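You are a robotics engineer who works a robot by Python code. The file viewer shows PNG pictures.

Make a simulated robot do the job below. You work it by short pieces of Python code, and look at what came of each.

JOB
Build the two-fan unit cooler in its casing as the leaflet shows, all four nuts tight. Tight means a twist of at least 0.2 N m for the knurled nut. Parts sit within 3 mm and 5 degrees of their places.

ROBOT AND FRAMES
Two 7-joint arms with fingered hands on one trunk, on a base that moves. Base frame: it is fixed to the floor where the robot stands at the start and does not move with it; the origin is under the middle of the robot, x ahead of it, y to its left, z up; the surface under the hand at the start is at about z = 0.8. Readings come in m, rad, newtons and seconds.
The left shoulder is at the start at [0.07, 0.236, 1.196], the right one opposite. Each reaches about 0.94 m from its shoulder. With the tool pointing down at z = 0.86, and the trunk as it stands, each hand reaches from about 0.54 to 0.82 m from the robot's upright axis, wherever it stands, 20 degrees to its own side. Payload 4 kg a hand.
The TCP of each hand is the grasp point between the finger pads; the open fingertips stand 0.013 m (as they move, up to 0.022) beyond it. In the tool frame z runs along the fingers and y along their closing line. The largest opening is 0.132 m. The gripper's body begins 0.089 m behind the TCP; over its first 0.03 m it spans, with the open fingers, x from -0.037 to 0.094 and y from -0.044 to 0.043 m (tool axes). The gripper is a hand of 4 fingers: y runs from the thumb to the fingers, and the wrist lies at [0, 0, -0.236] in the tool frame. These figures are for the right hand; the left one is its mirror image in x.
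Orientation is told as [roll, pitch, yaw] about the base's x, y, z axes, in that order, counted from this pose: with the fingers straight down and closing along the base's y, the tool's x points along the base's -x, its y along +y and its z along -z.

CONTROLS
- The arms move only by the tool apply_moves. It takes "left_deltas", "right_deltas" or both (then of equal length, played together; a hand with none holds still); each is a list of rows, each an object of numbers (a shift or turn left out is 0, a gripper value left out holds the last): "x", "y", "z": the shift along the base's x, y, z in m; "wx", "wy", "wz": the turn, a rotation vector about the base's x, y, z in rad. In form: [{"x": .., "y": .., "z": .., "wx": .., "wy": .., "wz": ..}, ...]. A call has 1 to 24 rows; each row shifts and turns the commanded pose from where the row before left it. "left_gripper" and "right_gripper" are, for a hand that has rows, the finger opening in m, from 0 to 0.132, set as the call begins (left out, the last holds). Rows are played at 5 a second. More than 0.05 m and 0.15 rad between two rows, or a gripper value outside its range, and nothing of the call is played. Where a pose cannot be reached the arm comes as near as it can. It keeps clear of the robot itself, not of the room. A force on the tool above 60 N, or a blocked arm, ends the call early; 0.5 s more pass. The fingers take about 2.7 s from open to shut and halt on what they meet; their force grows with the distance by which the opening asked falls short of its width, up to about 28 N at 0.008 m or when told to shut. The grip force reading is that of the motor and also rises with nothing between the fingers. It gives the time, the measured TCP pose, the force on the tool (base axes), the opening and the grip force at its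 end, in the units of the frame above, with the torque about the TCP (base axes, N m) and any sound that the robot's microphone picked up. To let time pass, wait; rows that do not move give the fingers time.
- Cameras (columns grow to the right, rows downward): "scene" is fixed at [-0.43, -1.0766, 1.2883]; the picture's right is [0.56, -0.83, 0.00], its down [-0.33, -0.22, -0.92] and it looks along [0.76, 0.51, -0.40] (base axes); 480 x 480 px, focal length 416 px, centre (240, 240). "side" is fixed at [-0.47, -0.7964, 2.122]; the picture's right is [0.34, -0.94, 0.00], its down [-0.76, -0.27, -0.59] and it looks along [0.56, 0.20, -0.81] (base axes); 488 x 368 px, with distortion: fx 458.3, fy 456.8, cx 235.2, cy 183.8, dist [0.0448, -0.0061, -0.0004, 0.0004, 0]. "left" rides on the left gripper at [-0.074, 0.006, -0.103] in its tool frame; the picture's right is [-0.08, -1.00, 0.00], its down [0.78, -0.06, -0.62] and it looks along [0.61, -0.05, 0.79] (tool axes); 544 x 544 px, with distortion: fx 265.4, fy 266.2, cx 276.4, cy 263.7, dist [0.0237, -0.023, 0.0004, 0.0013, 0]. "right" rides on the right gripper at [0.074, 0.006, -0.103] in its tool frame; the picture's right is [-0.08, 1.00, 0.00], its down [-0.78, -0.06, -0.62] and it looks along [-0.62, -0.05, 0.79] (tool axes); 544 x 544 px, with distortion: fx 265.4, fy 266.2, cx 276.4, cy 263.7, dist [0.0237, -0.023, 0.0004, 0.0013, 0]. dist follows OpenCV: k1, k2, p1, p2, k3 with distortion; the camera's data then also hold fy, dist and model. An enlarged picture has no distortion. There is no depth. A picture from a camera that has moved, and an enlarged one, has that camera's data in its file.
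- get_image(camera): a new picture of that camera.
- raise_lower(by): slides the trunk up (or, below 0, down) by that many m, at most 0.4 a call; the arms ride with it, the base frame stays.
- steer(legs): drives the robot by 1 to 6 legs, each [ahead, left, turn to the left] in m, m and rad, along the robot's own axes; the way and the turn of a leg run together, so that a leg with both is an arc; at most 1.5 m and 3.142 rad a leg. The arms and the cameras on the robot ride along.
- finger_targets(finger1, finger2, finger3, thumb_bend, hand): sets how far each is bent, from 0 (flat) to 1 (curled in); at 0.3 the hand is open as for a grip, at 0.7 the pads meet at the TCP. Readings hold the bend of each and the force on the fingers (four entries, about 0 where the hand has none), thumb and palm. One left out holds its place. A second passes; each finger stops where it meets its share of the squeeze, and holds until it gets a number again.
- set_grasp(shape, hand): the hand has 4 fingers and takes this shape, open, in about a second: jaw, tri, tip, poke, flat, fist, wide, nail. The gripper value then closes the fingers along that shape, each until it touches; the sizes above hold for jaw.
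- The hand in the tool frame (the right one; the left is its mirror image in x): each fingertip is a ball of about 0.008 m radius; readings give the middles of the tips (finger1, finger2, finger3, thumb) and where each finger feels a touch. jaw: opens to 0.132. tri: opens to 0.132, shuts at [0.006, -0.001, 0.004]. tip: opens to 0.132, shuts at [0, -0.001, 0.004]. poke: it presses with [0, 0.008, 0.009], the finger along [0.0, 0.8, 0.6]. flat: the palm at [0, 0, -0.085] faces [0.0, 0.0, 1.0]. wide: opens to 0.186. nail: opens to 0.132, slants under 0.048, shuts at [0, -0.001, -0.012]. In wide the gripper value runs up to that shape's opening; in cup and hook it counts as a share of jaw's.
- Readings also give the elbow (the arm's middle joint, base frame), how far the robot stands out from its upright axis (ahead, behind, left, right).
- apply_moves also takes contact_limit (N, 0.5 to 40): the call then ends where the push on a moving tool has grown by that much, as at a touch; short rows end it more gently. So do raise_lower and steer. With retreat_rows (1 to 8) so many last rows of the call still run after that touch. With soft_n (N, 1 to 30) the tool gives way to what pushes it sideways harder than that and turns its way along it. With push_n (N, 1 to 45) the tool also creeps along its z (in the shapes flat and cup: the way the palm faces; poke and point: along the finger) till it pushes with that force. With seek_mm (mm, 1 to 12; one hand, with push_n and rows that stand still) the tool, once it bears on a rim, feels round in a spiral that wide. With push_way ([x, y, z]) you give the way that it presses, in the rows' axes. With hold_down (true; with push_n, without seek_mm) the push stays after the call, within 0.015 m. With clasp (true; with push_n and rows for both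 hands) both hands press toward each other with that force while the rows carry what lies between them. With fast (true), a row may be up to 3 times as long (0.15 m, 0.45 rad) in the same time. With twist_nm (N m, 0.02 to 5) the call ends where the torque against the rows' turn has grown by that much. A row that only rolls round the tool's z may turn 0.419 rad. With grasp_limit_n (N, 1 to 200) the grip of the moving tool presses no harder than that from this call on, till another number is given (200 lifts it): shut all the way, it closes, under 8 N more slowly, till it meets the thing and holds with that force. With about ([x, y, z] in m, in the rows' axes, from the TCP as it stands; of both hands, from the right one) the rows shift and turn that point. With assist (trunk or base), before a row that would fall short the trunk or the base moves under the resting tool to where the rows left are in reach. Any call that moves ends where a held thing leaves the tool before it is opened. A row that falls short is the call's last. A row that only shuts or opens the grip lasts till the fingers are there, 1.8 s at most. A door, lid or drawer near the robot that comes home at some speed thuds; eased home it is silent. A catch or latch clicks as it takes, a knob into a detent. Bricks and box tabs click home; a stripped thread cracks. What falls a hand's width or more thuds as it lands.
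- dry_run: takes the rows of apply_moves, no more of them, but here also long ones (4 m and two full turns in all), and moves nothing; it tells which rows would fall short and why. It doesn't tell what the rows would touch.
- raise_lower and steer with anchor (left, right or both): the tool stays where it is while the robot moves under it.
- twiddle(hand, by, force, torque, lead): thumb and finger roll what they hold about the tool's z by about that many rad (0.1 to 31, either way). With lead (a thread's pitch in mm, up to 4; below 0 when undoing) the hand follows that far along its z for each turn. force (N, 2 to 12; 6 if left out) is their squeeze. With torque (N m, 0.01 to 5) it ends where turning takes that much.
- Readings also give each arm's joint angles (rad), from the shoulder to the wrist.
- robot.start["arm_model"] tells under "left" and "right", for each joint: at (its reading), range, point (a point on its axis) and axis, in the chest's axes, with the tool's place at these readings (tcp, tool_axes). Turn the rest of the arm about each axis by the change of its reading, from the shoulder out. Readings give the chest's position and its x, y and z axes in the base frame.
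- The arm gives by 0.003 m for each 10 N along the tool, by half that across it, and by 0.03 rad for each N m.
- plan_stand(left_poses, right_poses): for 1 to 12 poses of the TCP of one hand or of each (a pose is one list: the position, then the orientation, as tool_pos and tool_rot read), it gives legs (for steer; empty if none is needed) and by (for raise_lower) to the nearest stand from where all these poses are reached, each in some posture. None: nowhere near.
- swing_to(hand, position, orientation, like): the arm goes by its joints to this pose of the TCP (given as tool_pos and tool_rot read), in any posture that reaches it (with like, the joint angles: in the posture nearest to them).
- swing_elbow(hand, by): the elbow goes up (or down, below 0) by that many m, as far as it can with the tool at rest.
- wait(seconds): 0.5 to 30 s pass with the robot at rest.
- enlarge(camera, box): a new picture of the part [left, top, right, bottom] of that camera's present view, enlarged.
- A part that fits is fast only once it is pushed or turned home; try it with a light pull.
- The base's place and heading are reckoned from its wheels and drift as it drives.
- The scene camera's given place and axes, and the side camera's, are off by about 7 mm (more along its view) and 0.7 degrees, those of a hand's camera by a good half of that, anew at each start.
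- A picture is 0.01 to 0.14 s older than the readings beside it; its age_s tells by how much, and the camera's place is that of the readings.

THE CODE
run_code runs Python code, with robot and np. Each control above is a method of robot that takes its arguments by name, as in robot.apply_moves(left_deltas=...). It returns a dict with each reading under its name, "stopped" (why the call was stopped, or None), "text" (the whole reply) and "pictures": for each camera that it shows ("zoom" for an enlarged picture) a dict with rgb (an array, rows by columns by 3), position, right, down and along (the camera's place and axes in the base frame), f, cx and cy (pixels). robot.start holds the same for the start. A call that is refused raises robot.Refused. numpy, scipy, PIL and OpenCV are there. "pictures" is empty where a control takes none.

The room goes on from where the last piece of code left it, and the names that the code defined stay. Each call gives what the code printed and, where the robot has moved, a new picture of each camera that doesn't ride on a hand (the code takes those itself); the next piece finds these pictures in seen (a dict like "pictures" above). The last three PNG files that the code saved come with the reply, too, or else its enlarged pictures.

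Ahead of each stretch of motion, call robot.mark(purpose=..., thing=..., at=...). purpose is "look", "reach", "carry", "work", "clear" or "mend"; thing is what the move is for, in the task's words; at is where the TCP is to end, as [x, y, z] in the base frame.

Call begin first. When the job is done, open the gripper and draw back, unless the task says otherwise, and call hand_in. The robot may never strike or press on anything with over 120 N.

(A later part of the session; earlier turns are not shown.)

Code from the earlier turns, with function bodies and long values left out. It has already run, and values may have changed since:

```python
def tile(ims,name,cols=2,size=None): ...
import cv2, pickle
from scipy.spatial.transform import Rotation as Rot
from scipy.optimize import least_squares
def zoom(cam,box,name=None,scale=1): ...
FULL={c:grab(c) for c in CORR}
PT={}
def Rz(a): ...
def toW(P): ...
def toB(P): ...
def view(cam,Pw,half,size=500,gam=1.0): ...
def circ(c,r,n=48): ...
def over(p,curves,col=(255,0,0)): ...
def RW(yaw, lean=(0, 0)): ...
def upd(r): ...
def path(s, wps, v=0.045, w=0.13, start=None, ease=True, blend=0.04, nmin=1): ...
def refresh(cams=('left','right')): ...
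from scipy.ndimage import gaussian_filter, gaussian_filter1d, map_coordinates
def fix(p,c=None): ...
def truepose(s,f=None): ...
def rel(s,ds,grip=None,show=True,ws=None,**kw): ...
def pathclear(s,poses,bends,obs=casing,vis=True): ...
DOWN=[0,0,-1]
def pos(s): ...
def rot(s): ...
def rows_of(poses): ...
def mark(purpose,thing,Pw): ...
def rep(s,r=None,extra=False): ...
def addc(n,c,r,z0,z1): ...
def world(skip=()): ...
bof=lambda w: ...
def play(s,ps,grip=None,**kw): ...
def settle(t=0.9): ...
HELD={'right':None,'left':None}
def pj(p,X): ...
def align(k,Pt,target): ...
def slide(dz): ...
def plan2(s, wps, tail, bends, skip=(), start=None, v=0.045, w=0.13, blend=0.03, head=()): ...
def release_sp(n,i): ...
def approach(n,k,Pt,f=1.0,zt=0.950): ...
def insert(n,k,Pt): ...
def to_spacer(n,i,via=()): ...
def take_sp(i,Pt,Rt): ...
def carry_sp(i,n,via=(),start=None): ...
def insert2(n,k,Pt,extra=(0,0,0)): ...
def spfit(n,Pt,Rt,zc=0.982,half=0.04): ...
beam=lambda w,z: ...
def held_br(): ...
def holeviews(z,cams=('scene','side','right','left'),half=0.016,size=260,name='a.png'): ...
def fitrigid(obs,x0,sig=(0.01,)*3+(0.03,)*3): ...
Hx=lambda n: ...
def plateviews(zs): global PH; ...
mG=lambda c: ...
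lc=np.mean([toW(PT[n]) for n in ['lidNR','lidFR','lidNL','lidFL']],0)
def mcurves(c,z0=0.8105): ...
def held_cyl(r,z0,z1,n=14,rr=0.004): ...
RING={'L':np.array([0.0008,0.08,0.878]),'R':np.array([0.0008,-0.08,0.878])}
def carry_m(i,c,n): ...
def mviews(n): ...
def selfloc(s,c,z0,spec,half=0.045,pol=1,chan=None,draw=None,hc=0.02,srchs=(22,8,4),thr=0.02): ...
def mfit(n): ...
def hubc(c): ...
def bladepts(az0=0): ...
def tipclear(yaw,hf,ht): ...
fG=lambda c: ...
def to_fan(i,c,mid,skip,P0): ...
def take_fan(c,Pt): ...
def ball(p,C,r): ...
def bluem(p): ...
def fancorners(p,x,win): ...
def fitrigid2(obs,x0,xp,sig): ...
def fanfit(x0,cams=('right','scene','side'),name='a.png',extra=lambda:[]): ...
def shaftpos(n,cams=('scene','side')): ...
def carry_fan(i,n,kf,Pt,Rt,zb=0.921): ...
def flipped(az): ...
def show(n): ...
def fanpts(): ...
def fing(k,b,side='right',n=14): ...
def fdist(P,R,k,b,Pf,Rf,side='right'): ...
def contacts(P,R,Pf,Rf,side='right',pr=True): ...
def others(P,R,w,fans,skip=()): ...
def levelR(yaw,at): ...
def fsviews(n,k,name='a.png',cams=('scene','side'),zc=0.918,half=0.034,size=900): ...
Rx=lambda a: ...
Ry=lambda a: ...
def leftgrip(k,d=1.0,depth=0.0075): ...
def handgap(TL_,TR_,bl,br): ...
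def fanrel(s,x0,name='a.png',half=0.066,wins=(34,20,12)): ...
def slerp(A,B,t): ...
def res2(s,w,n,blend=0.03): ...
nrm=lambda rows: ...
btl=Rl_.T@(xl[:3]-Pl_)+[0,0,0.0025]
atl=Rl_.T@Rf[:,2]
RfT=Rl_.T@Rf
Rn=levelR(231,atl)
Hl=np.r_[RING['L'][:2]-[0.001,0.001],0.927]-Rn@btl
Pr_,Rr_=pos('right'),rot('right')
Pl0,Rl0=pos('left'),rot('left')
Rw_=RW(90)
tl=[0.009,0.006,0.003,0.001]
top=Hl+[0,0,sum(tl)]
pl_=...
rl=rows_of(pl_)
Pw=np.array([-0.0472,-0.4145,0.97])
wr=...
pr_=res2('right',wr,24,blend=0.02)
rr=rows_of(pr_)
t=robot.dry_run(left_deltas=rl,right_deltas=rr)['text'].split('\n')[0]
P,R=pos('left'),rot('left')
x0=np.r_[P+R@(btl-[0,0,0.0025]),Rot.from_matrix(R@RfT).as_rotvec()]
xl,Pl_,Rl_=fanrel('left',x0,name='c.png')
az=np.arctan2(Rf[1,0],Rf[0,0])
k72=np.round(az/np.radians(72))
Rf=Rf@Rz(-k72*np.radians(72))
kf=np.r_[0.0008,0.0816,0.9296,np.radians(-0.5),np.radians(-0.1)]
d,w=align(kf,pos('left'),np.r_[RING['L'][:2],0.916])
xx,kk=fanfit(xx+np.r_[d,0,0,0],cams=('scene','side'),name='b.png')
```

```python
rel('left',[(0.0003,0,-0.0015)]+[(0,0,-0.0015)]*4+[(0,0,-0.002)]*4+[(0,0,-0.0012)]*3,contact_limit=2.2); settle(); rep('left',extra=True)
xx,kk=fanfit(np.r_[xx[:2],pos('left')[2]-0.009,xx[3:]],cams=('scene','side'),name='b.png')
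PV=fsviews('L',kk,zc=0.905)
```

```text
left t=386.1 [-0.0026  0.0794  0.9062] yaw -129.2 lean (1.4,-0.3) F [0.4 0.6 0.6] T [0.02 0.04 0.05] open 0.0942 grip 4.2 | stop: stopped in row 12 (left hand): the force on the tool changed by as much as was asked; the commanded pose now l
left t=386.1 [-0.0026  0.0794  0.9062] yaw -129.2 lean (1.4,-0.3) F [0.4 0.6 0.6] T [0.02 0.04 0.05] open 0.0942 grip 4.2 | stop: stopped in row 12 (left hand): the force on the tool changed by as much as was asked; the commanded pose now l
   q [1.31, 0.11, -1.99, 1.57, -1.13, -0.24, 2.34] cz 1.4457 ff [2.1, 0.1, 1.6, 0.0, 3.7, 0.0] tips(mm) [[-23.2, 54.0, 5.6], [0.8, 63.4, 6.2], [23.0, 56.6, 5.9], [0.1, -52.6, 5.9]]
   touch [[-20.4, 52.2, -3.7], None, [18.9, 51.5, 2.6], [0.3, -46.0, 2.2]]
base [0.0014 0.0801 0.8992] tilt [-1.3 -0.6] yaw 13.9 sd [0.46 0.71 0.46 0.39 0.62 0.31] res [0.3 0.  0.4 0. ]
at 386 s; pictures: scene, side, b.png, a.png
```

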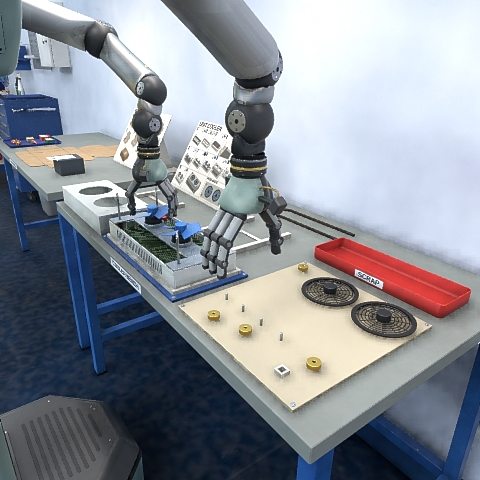

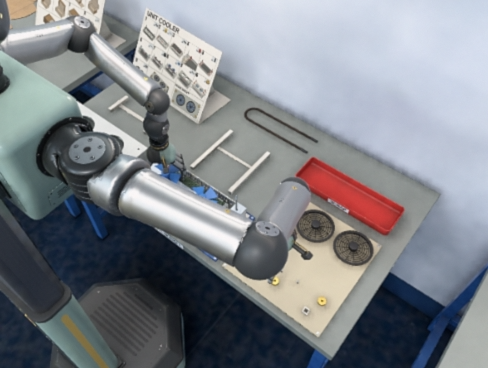

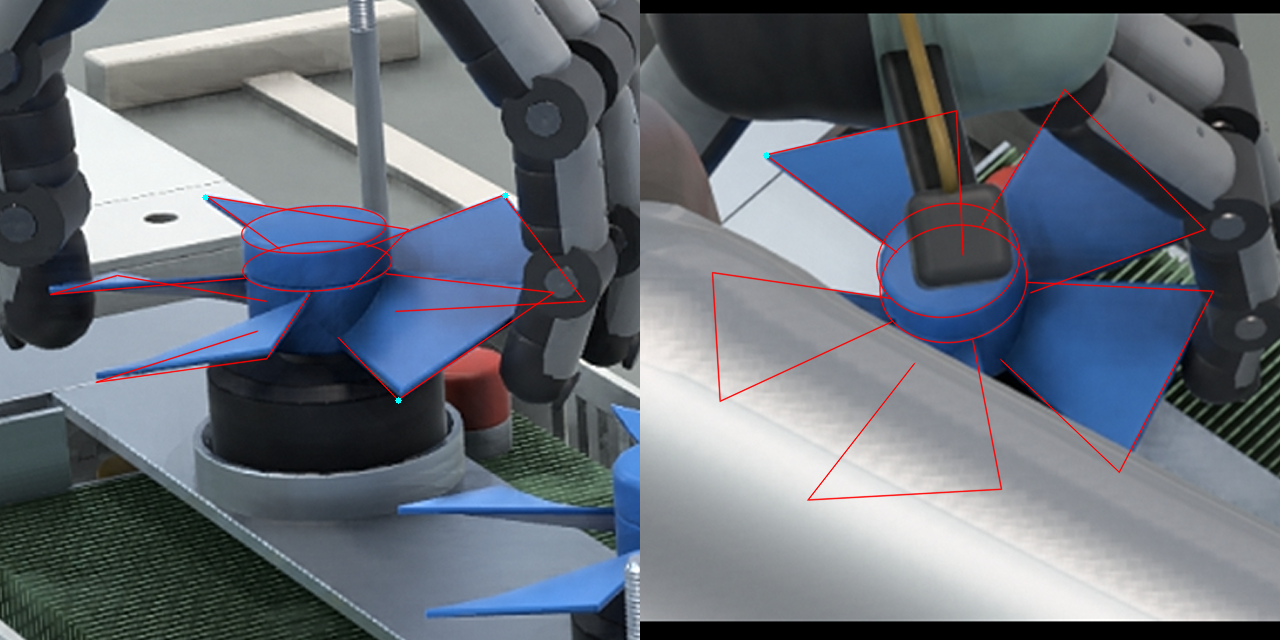

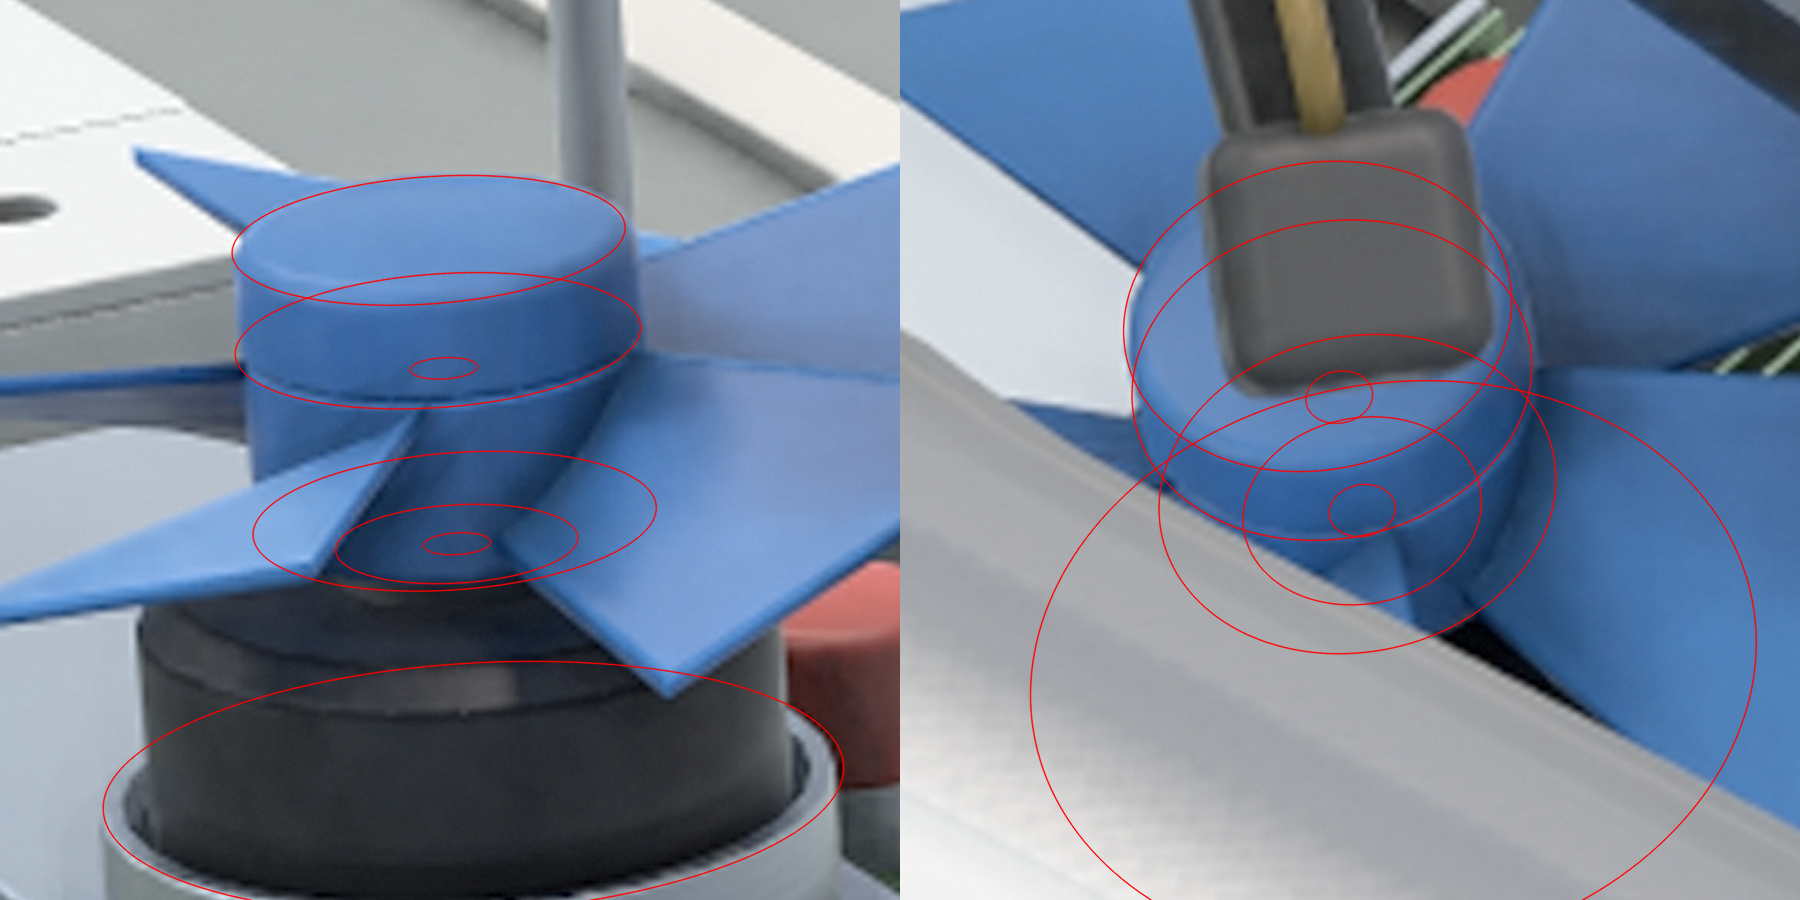

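```python
HELD['left']=None
mark('work','fan 1',np.r_[RING['L'][:2],0.935])
rel('left',[(0,0,0)],grip=0.112)
off=pos('left')+rot('left')@np.array([-0.0003,0.0053,0])
Rv=RW(230.8); Pv=np.r_[off[:2],0.9405]+Rv@[0,0.001,0]
ps=path('left',[(pos('left')+[0,0,0.022],None),(Pv,Rv)],v=0.009,blend=0.005)
play('left',ps)
rel('left',[(0,0,0)],grip=0.0,grasp_limit_n=12); rep('left',extra=True)
PV=fsviews('L',kk,zc=0.92)
```

```text
left t=387.8 [-0.0025  0.0792  0.9059] yaw -129.1 lean (1.3,-0.2) F [0.6 0.5 0.5] T [-0.01 -0.01  0.01] open 0.111 grip 0.1 | stop: -
left t=389.5 [0.0029 0.0779 0.9405] yaw -129.1 lean (0.3,-0.1) F [-0.2 -0.2  0.3] T [-0.03 -0.01  0.02] open 0.1116 grip 0.1 | stop: -
left t=394.4 [0.0031 0.0779 0.9404] yaw -129.1 lean (0.3,-0.1) F [-0.4  0.4 -0.9] T [ 0.03 -0.03 -0.02] open 0.0001 grip 12.0 | stop: -
left t=394.4 [0.0031 0.0779 0.9404] yaw -129.1 lean (0.3,-0.1) F [-0.4  0.4 -0.9] T [ 0.03 -0.03 -0.02] open 0.0001 grip 12.0 | stop: -
   q [1.36, 0.12, -1.94, 1.65, -1.19, -0.23, 2.39] cz 1.4457 ff [0.1, 0.0, 0.0, 0.0, 0.0, 0.0] tips(mm) [[-22.3, 3.5, 5.5], [0.5, 4.8, 6.7], [23.1, 3.0, 4.5], [0.2, -9.3, 4.4]]
   meanF [ 0.  -0.  -0.1]
at 394 s; pictures: scene, side, a.png
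```

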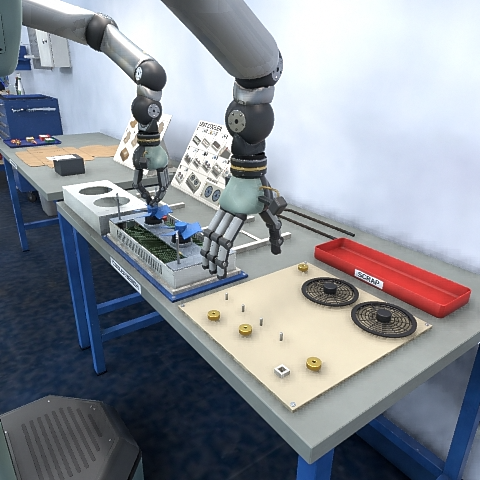

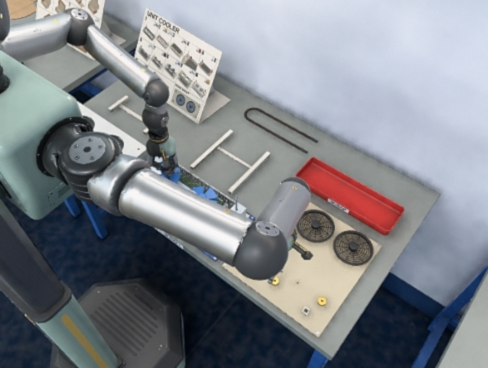

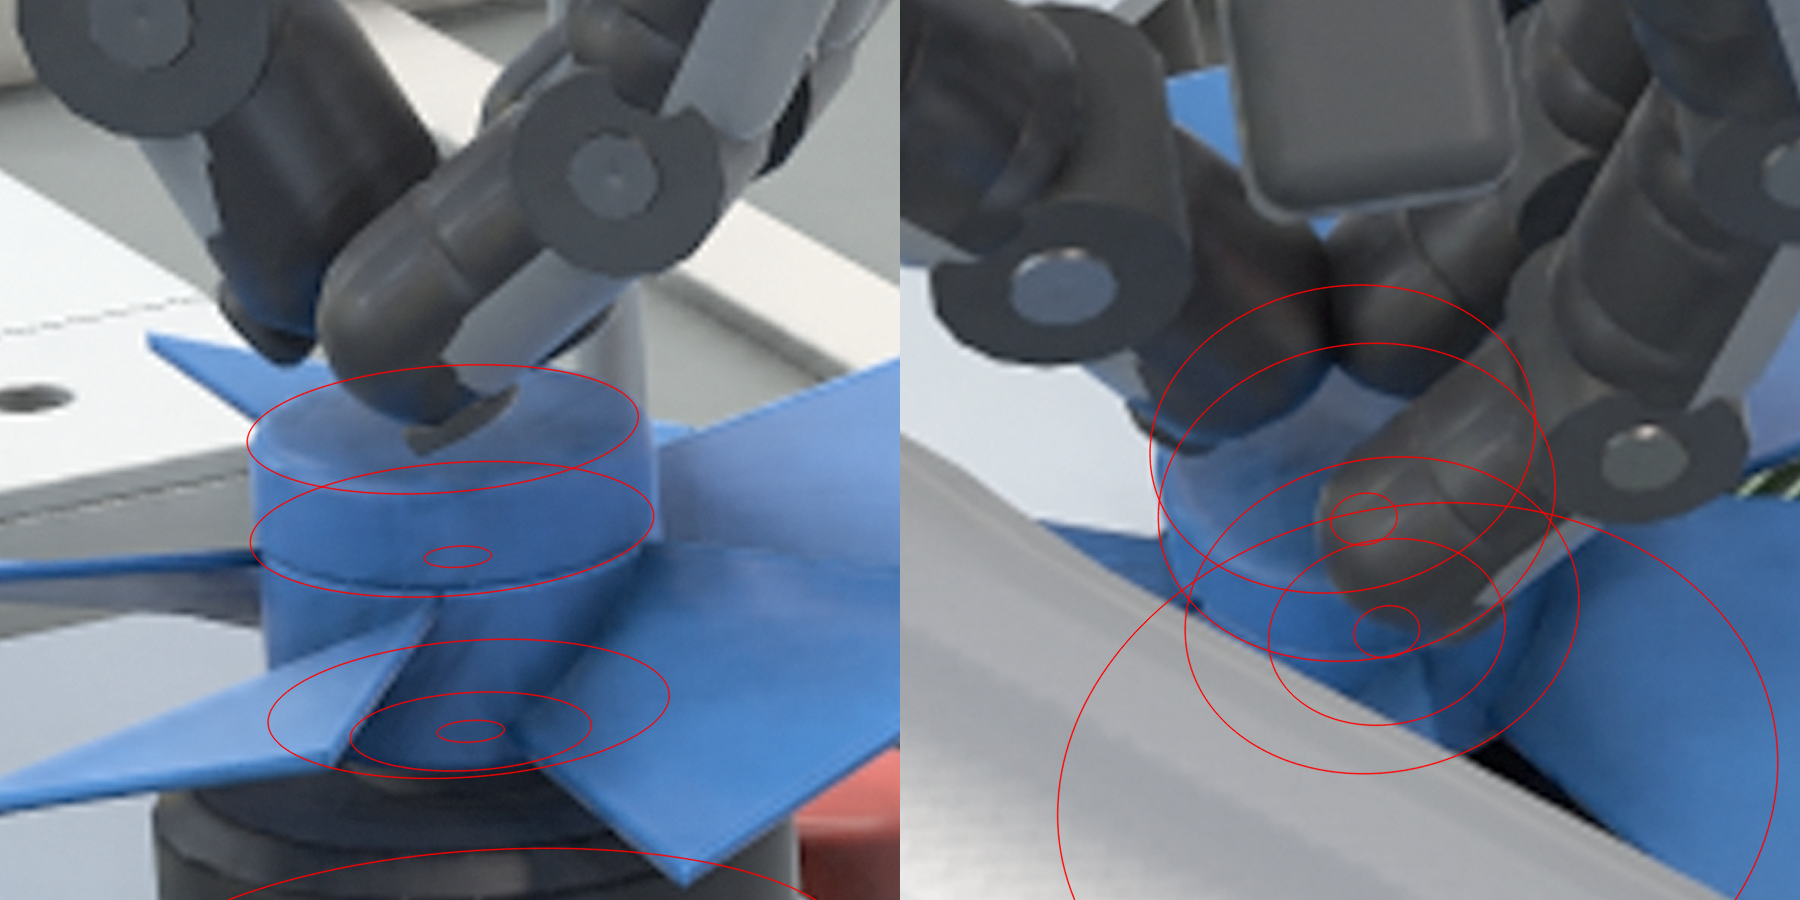

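```python
rel('left',[(0,0,-0.0015)]*4,contact_limit=3)
r=rel('left',[(0,0,0)]*5,push_n=18,push_way=DOWN); rep('left',extra=True)
PV=fsviews('L',kk,zc=0.915)
refresh(('left','right'))
ims=[view(cam,np.array([-0.015,0.444,0.85]),0.22,900)['rgb'] for cam in ('scene','side')]; tile(ims,'b.png',2)
```

```text
left t=395.4 [0.0026 0.0764 0.9353] yaw -129.1 lean (0.4,-0.0) F [-0.2  0.8  1.2] T [-0.01 -0.01  0.05] open 0.0001 grip 12.1 | stop: -
left t=396.6 [0.003  0.0747 0.9327] yaw -129.2 lean (0.2,0.1) F [ 0.2  0.6 18.2] T [ 0.01 -0.08 -0.03] open 0.0001 grip 12.2 | stop: -
   more: {'heard': 'snap'}
left t=396.6 [0.003  0.0747 0.9327] yaw -129.2 lean (0.2,0.1) F [ 0.2  0.6 18.2] T [ 0.01 -0.08 -0.03] open 0.0001 grip 12.2 | stop: -
   q [1.35, 0.12, -1.95, 1.62, -1.18, -0.24, 2.37] cz 1.447 ff [0.1, 0.0, 0.1, 0.1, 0.0, 0.0] tips(mm) [[-23.0, -1.4, 2.1], [-0.5, 5.9, 4.4], [23.2, -3.3, 3.4], [0.3, -6.1, 1.2]]
   meanF [ 0.1  0.5 12.6]   more: {'heard': 'snap'}
at 397 s; pictures: scene, side, a.png, b.png
```

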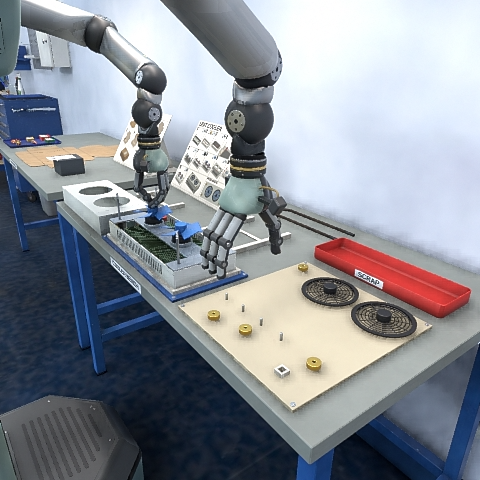

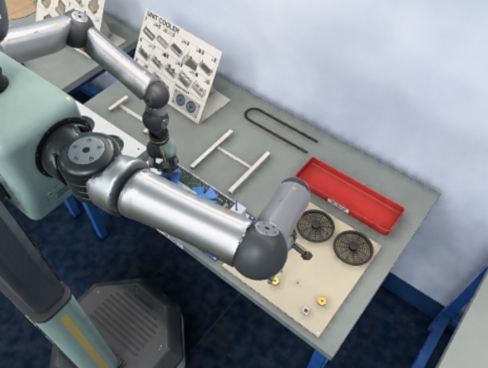

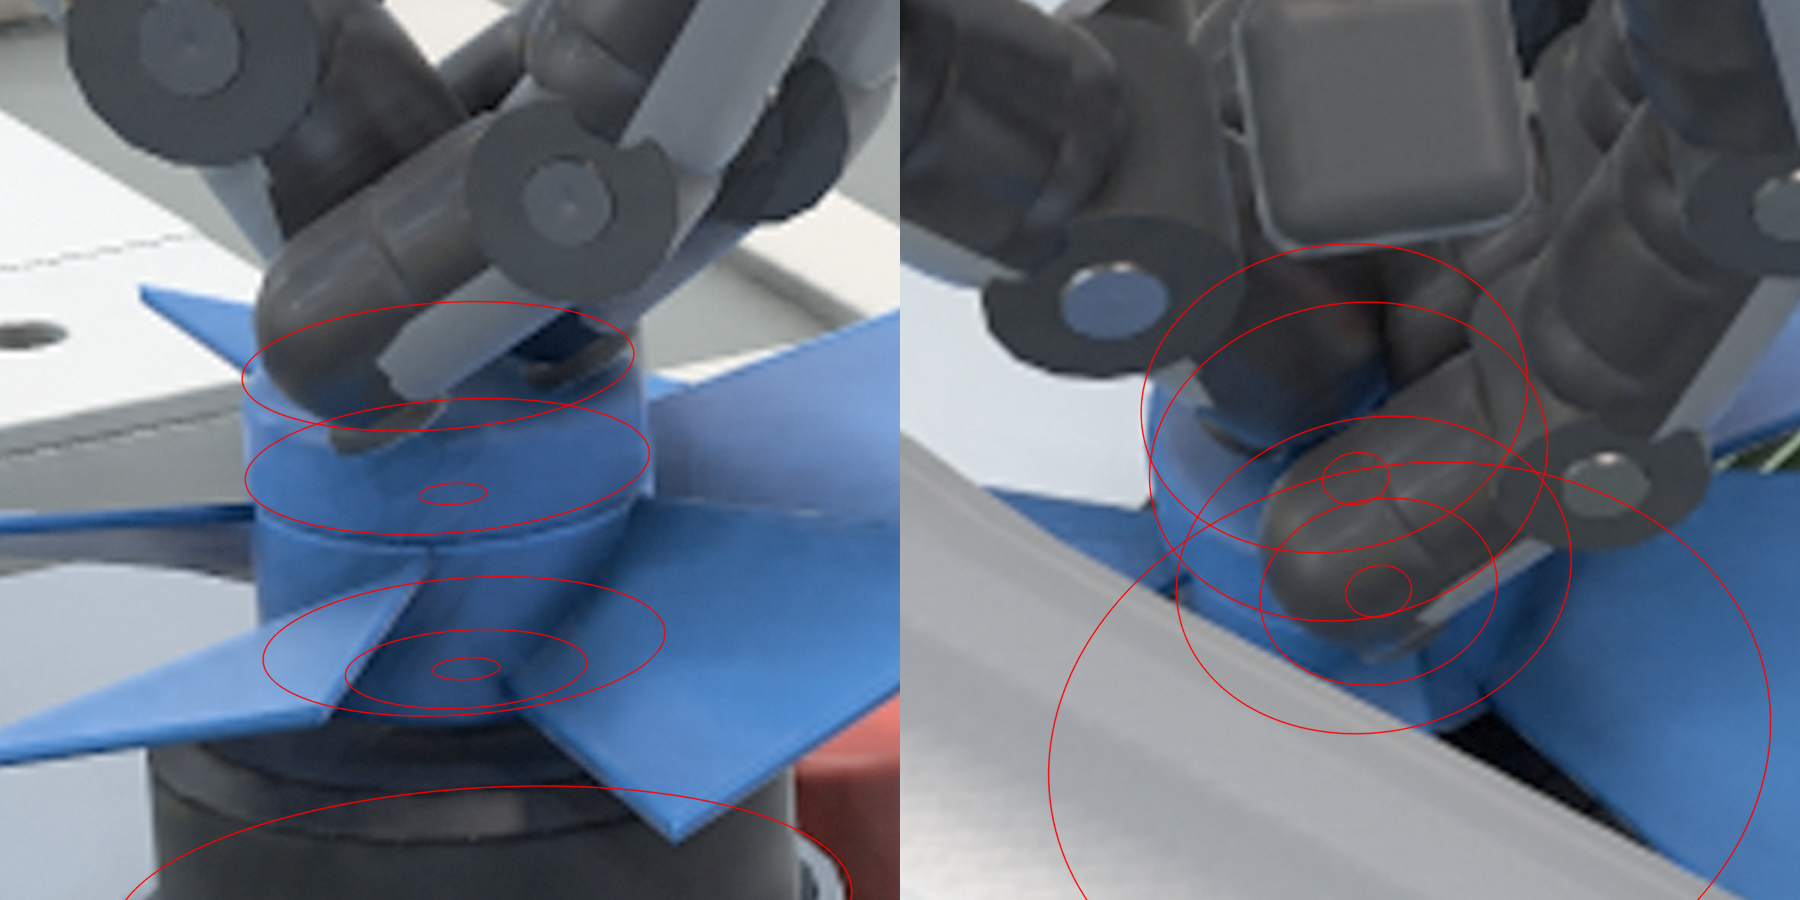

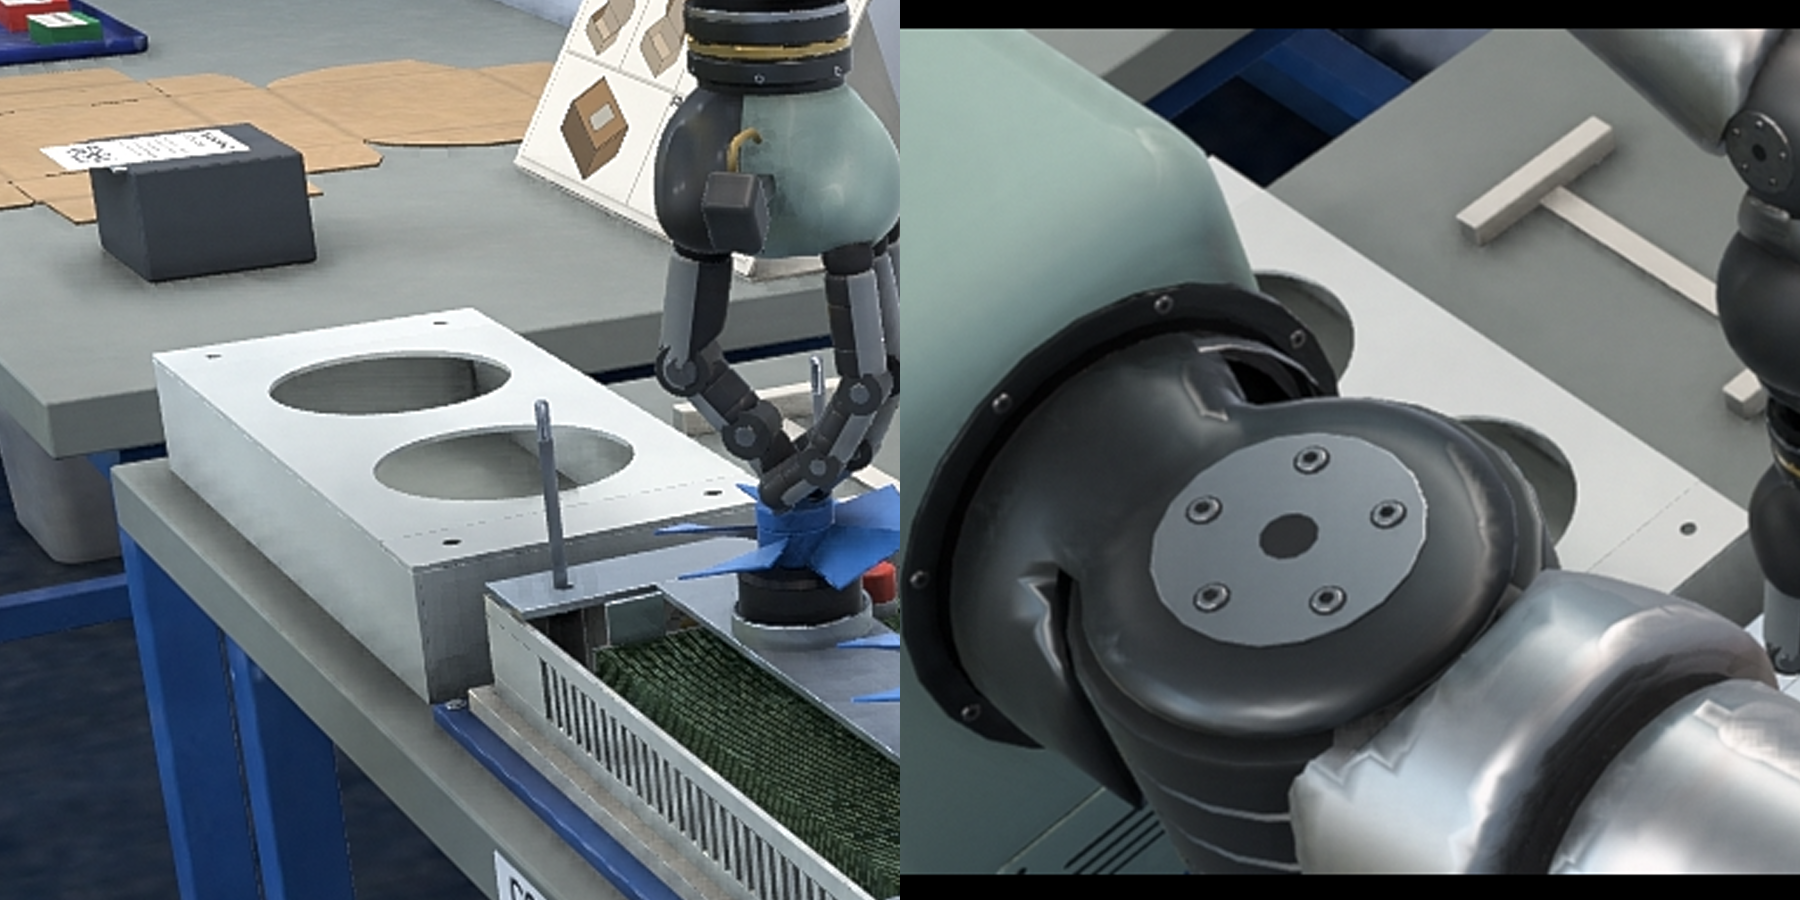

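```python
addc('fanL',RING['L'][:2],0.054,0.898,0.913); addc('hubL',RING['L'][:2],0.015,0.898,0.921)
print({k:np.round(toW(PT[k]),4) for k in PT if k.startswith('lid')}, lc)
R180=RW(180); lidG=np.array([lc[0]-0.002,lc[1]-0.002,0.8624])+R180@[0,0.001,0]
tl=[0.010,0.006,0.003,0.001]; Hh=lidG+[0,0,0.040]
ps,c_,ok=plan2('left',[(np.array([0.002,0.09,0.995]),RW(225)),(np.array([-0.005,0.28,0.995]),RW(200)),(Hh+[0,0,sum(tl)+0.015],R180),(Hh+[0,0,sum(tl)],R180)],tl,[bof(0.084)]*4,skip=('hubL','fanL','mLs'),head=[0.015])
assert ok and c_>0.008
mark('reach','lid',lidG)
play('left',ps,grip=0.084); settle(); rep('left',extra=True)
refresh(('left','right'))
tile([FULL['left']['rgb'],FULL['right']['rgb']],'a.png',2)
xx,kk=fanfit(np.r_[RING['L'][:2],0.898,0,0,np.radians(14)],cams=('scene',),name='b.png')
```

```text
{'lidFR': array([0.0449, 0.2659, 0.8653]), 'lidFL': array([0.0448, 0.6222, 0.8653]), 'lidNL': array([-0.0752,  0.622 ,  0.8654]), 'lidNR': array([-0.0753,  0.2659,  0.8654])} [-0.0152  0.444   0.8654]
16 rows; clearance (0.0229, 'lid') [-0.017  0.441  0.902] every row is in reach
left t=400.6 [-0.0185  0.4449  0.8946] yaw -179.8 lean (0.2,-0.5) F [ 0.5 -0.3 -0.3] T [ 0.03  0.04 -0.04] open 0.0825 grip 0.1 | stop: -
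left t=400.6 [-0.0185  0.4449  0.8946] yaw -179.8 lean (0.2,-0.5) F [ 0.5 -0.3 -0.3] T [ 0.03  0.04 -0.04] open 0.0825 grip 0.1 | stop: -
   q [1.39, 1.04, -2.17, 1.83, -0.86, -0.27, 0.72] cz 1.4477 ff [0.1, 0.1, 0.1, 0.0, 0.0, 0.0] tips(mm) [[-23.3, 50.1, 4.9], [0.5, 50.2, 4.9], [23.5, 50.5, 5.8], [0.2, -50.7, 4.4]]
base [0.0004 0.0785 0.8988] tilt [-0.9 -1. ] yaw 14.2 sd [1.5  3.2  1.22 0.35 0.49 0.33] res [0.2 0.1 0.4 0.1]
at 401 s; pictures: scene, side, a.png, b.png
```

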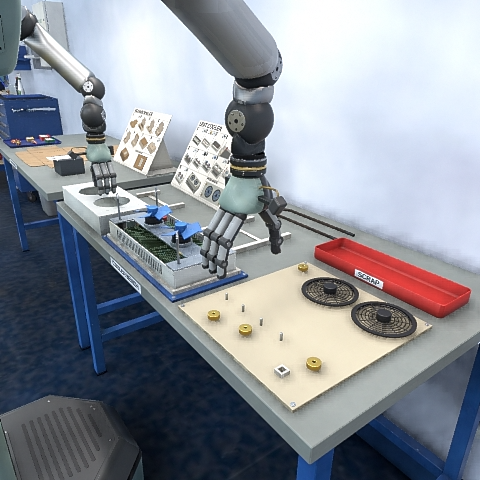

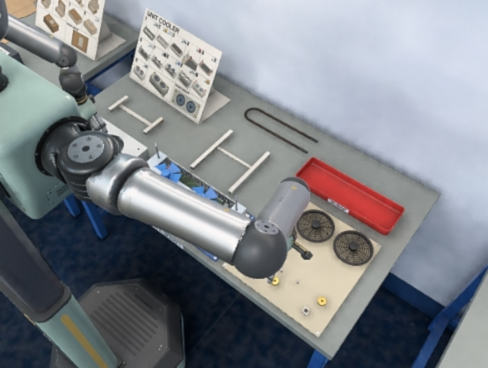

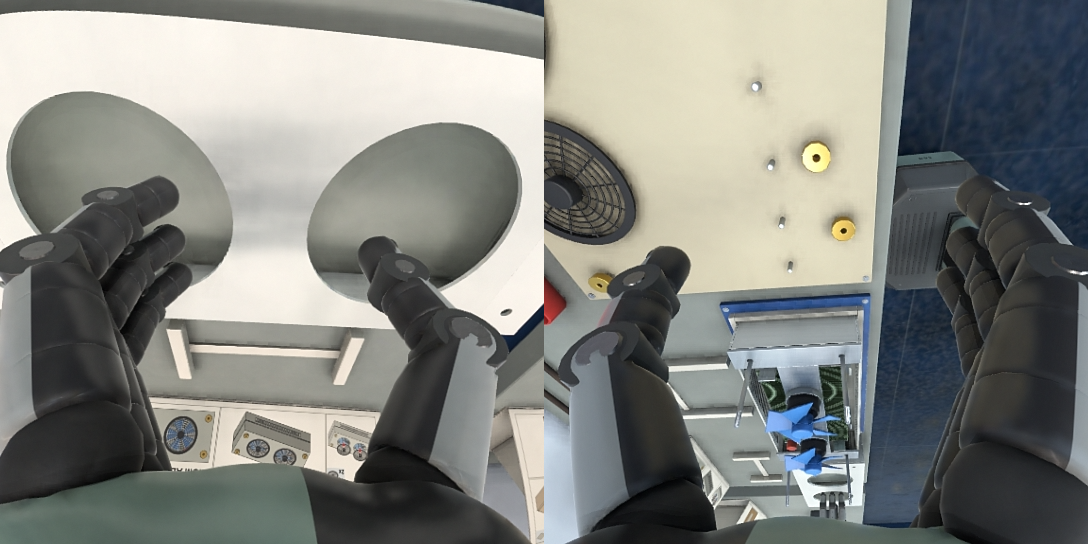

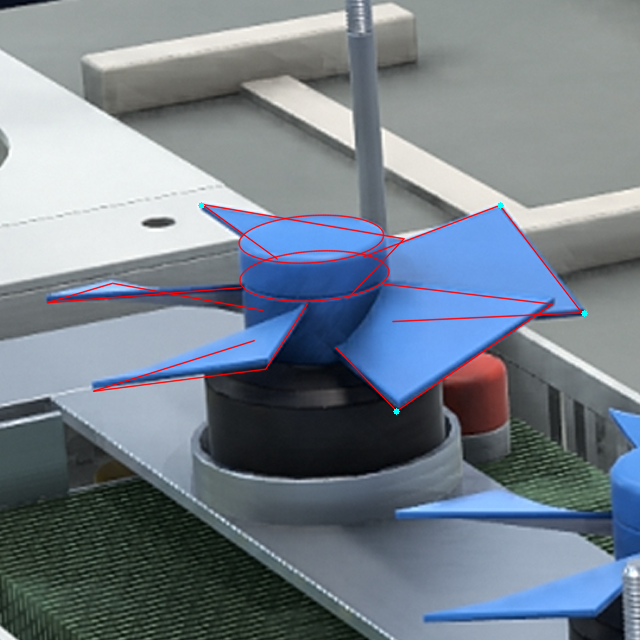

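```python
LD=dict(hx=0.084,hy=0.2,H=0.064,ro=0.056,yo=0.08,t=0.003)
def lidcurves(LD=LD,n=40):
    hx,hy,H=LD['hx'],LD['hy'],LD['H']; ln=lambda a,b,m:np.linspace(a,b,m); C={}
    C['tN']=ln([-hx,-hy,0],[-hx,hy,0],n); C['tF']=ln([hx,-hy,0],[hx,hy,0],n); C['tR']=ln([-hx,-hy,0],[hx,-hy,0],n//2); C['tL']=ln([-hx,hy,0],[hx,hy,0],n//2)
    for k in 'NFRL': C['b'+k]=C['t'+k]-[0,0,H]
    for a,sx in (('N',-1),('F',1)):
        for b,sy in (('R',-1),('L',1)):
            C['v'+a+b]=ln([sx*hx,sy*hy,0],[sx*hx,sy*hy,-H],10); C['h'+a+b]=circ(np.array([sx*0.06,sy*0.178,0]),0.004,24)
    for b,sy in (('R',-1),('L',1)): C['o'+b]=circ(np.array([0,sy*LD['yo'],0]),LD['ro'],72); C['u'+b]=C['o'+b]-[0,0,LD['t']]
    return C
def lidover(p,x,keys=None,col=(255,0,0)):
    R=Rot.from_rotvec(x[3:]).as_matrix(); C=lidcurves(); return over(p,[C[k]@R.T+x[:3] for k in (keys or C)],col)
xL=np.r_[lc,0,0,0]
pL=zoom('left',[0,0,544,544]); print(pL['rgb'].shape)
pz=[zoom('left',[0,60,272,332]),zoom('left',[272,70,544,342])]
def big(p,s):
    q=dict(p); q['rgb']=cv2.resize(np.asarray(p['rgb']).astype(np.uint8),None,fx=s,fy=s,interpolation=cv2.INTER_CUBIC); q['f']=p['f']*s; q['cx']=(p['cx']+0.5)*s-0.5; q['cy']=(p['cy']+0.5)*s-0.5; q.pop('fy',None); return q
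tile([lidover(big(p,1.7),xL,['tN','tF','tR','tL','oR','oL','hFL','hFR']) for p in pz],'a.png',2)
ps_=view('scene',lc-[0,0,0.02],0.17,1100); tile([lidover(ps_,xL,['tN','tF','tR','tL','oR','oL','hFL','hFR','hNL','hNR','bN','bR','vNR','vNL'])],'b.png',1)
```

```text
(544, 544, 3)
at 401 s; pictures: a.png, b.png
```

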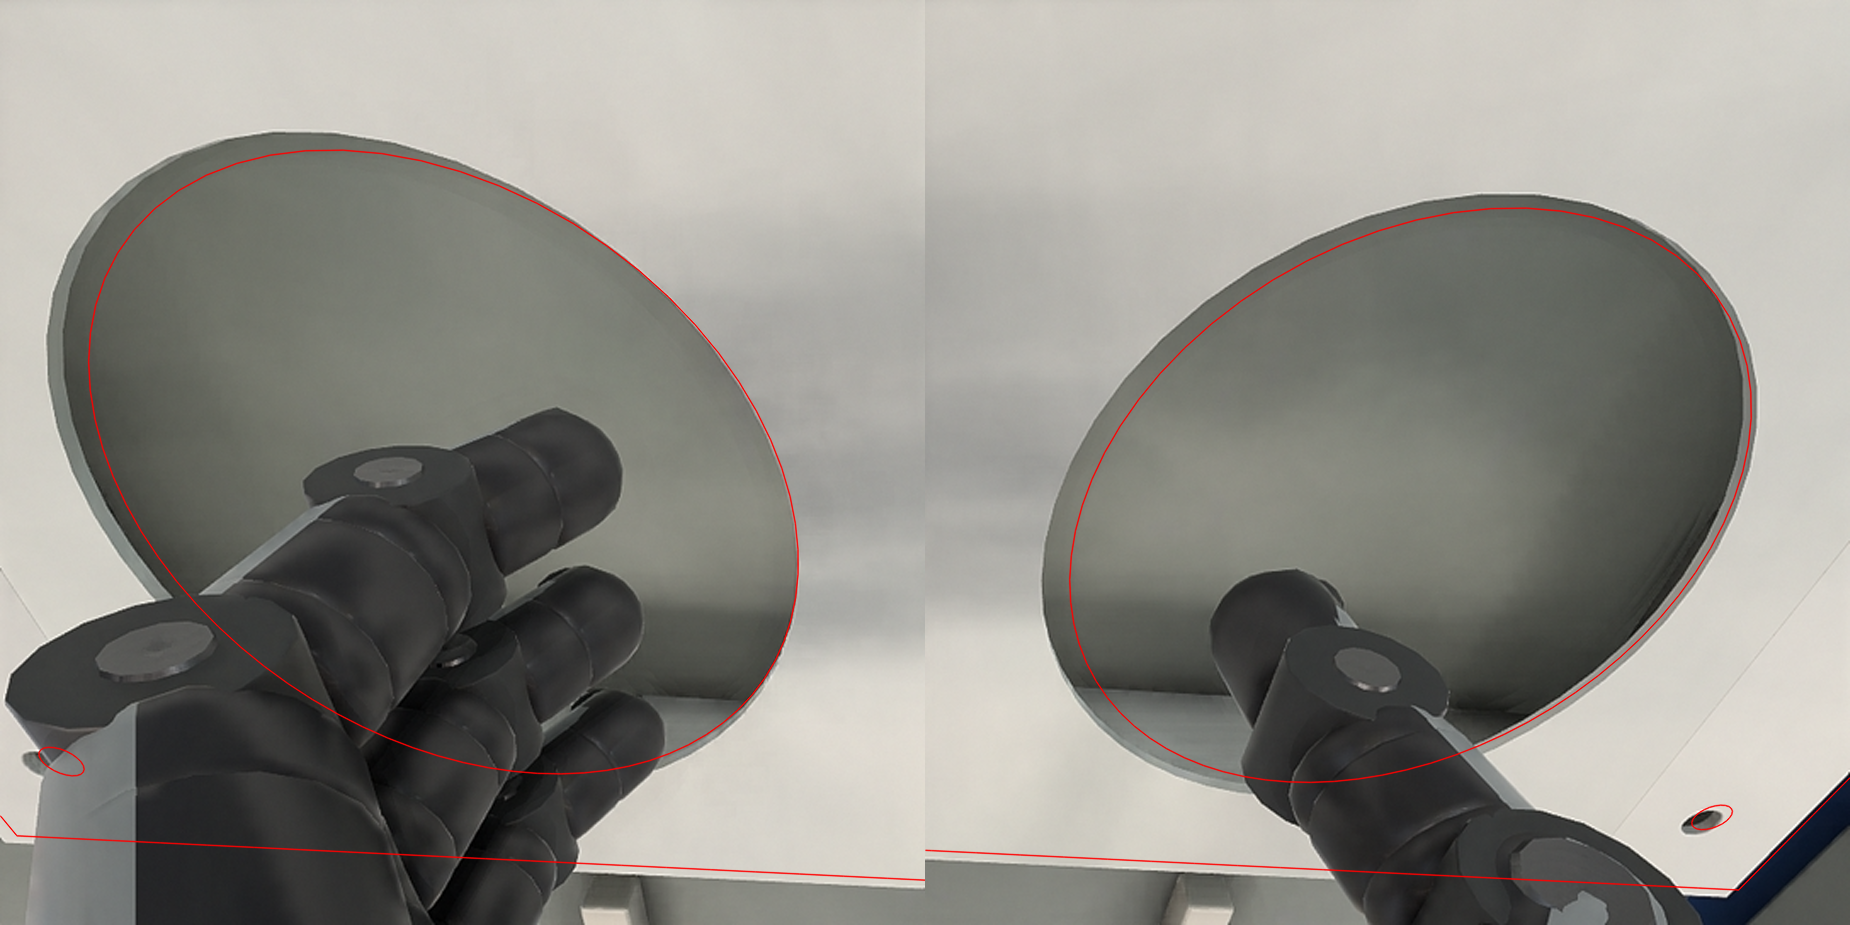

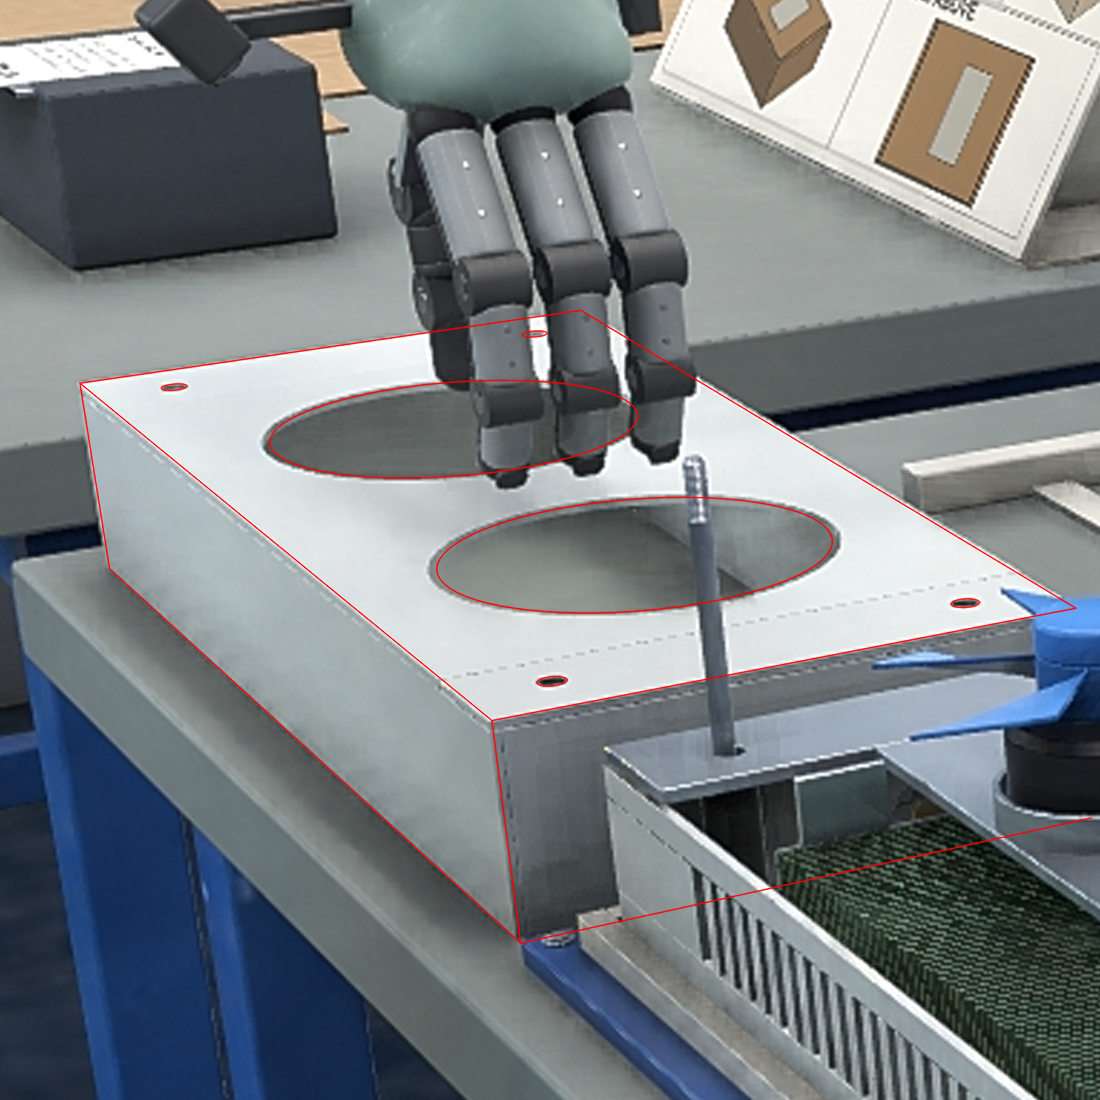

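```python
def lidobs(p,x,keys,sr,LD=LD,thr=12,minb=0):
    R=Rot.from_rotvec(x[3:]).as_matrix(); C=lidcurves(LD); g=gaussian_filter(np.asarray(p['rgb'],float).mean(-1),0.8); H_,W_=g.shape; out=[]; t=np.arange(-sr-4,sr+4.01,0.5)
    for k in keys:
        X=C[k]; U=pj(p,X@R.T+x[:3]); Tn=np.gradient(U,axis=0); Tn/=np.linalg.norm(Tn,axis=1)[:,None]+1e-9; N=np.c_[-Tn[:,1],Tn[:,0]]
        if k[0] in 'oh': D=X.mean(0)-X
        elif k[0]=='t': D=0*X+{'N':[-1,0,0],'F':[1,0,0],'R':[0,-1,0],'L':[0,1,0]}[k[1]]
        elif k[0]=='b': D=0*X+[0,0,-1]
        else: D=X*[1,1,0]
        D=D/np.linalg.norm(D,axis=1)[:,None]; V=pj(p,(X+D*0.001)@R.T+x[:3])-U; N*=np.sign((N*V).sum(1))[:,None]
        for i in range(1,len(X)-1):
            u=U[i]
            if not(sr+5<u[0]<W_-sr-6 and sr+5<u[1]<H_-sr-6): continue
            if (toB(X[i]@R.T+x[:3])-fix(p)['position'])@fix(p)['along']<0.03: continue
            v=map_coordinates(g,[u[1]+t*N[i,1],u[0]+t*N[i,0]],order=1); d=np.gradient(v)*2
            d=-d if k[0] in 'oht' else np.abs(d)
            j=8+d[8:-8].argmax()
            if d[j]<thr or v[j-7]<minb or j in (8,len(t)-9): continue
            if k[0] in 'oht':   # first strong edge from the bright side
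                c=[m for m in range(8,j) if d[m]>0.5*d[j] and d[m]>=d[m-1] and d[m]>=d[m+1] and v[m-7]>minb]
                if c and k[0]=='o': j=c[0]
            o=0.5*(d[j-1]-d[j+1])/(d[j-1]-2*d[j]+d[j+1]-1e-9)
            out.append((p,k,i,u+(t[j]+0.5*o)*N[i],N[i].copy()))
    return out
def lidsolve(obs,x0,xp,sig,free=(),LD=LD):
    groups={}
    for o in obs: groups.setdefault(id(o[0]),[]).append(o)
    def f(v):
        L_=dict(LD); L_.update({k:LD[k]+v[6+i] for i,k in enumerate(free)}); C=lidcurves(L_); R=Rot.from_rotvec(v[3:6]).as_matrix(); r=[]
        for gs in groups.values():
            p=gs[0][0]; X=np.array([C[o[1]][o[2]] for o in gs])@R.T+v[:3]; U=pj(p,X); b=fix(p); dep=(toB(X)-b['position'])@b['along']
            r+=list(((U-np.array([o[3] for o in gs]))*np.array([o[4] for o in gs])).sum(1)*dep/b['f']/0.0003)
        return np.r_[r,(v[:6]-xp)/np.array(sig)]
    s_=least_squares(f,np.r_[x0,np.zeros(len(free))],loss='cauchy',x_scale=0.001); r=s_.fun[:-6]*0.3
    cov=np.linalg.pinv(s_.jac.T@s_.jac); return s_.x,r,np.sqrt(np.diag(cov))
def lidfit(PK,x0,srs=(30,12,5),sig=(0.01,)*3+(0.1,)*3,free=(),name='a.png',cols=None,minb=140,thr=5):
    x=np.array(x0,float)
    for sr in srs:
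        obs=sum([lidobs(p,x,ks,sr,minb=minb,thr=thr) for p,ks in PK],[]); v,r,sd=lidsolve(obs,x,x0,sig,free); x=v[:6]
        for i,k in enumerate(free): LD[k]+=v[6+i]
    ims=[]
    for p,ks in PK:
        im=lidover(p,x,ks)
        for o,ri in zip(obs,r):
            if o[0] is p: cv2.circle(im,tuple(np.round(o[3]).astype(int)),2,(0,255,255) if abs(ri)<0.6 else (255,255,0),-1)
        ims.append(im)
    tile(ims,name,cols or len(ims)); print('lid',np.round(x[:3],4),'rot',np.round(np.degrees(x[3:]),2),'sd',np.round(sd[:3]*1000,2),np.round(np.degrees(sd[3:6]),2),'n',len(r),'inl',(abs(r)<0.6).sum(),'med %.2f'%np.median(abs(r)),{k:round(LD[k],4) for k in free}); return x
LD['ro']=0.058
xs=lidfit([(ps_,['tN','tF','tR','tL','oR','oL','hFR','hNL','hNR'])],xL,srs=(6,4),free=('ro',),name='b.png',sig=(0.0005,)*3+(0.003,)*3)
pL=big(zoom('left',[0,0,544,544]),2)
xh=lidfit([(pL,['tN','tF','tL','oR','oL','hFL'])],xL+np.r_[0,-0.002,0,0,0,0],srs=(14,8,4),free=('ro','yo'))
P,R=truepose('left'); print('in tool',R.T@(xh[:3]-P))
```

```text
lid [-0.0195  0.4306  0.8697] rot [-0.14 -0.13 -0.15] sd [0.38 1.24 0.37] [0.02 0.04 0.03] n 274 inl 265 med 0.11 {'ro': np.float64(0.0579)}
lid [-0.0156  0.4413  0.8678] rot [-0.06  0.05 -0.05] sd [0.04 0.06 0.11] [0.04 0.09 0.03] n 176 inl 159 med 0.08 {'ro': np.float64(0.0578), 'yo': np.float64(0.0792)}
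in tool [0.0022 0.0028 0.0279]
at 401 s; pictures: b.png, a.png
```

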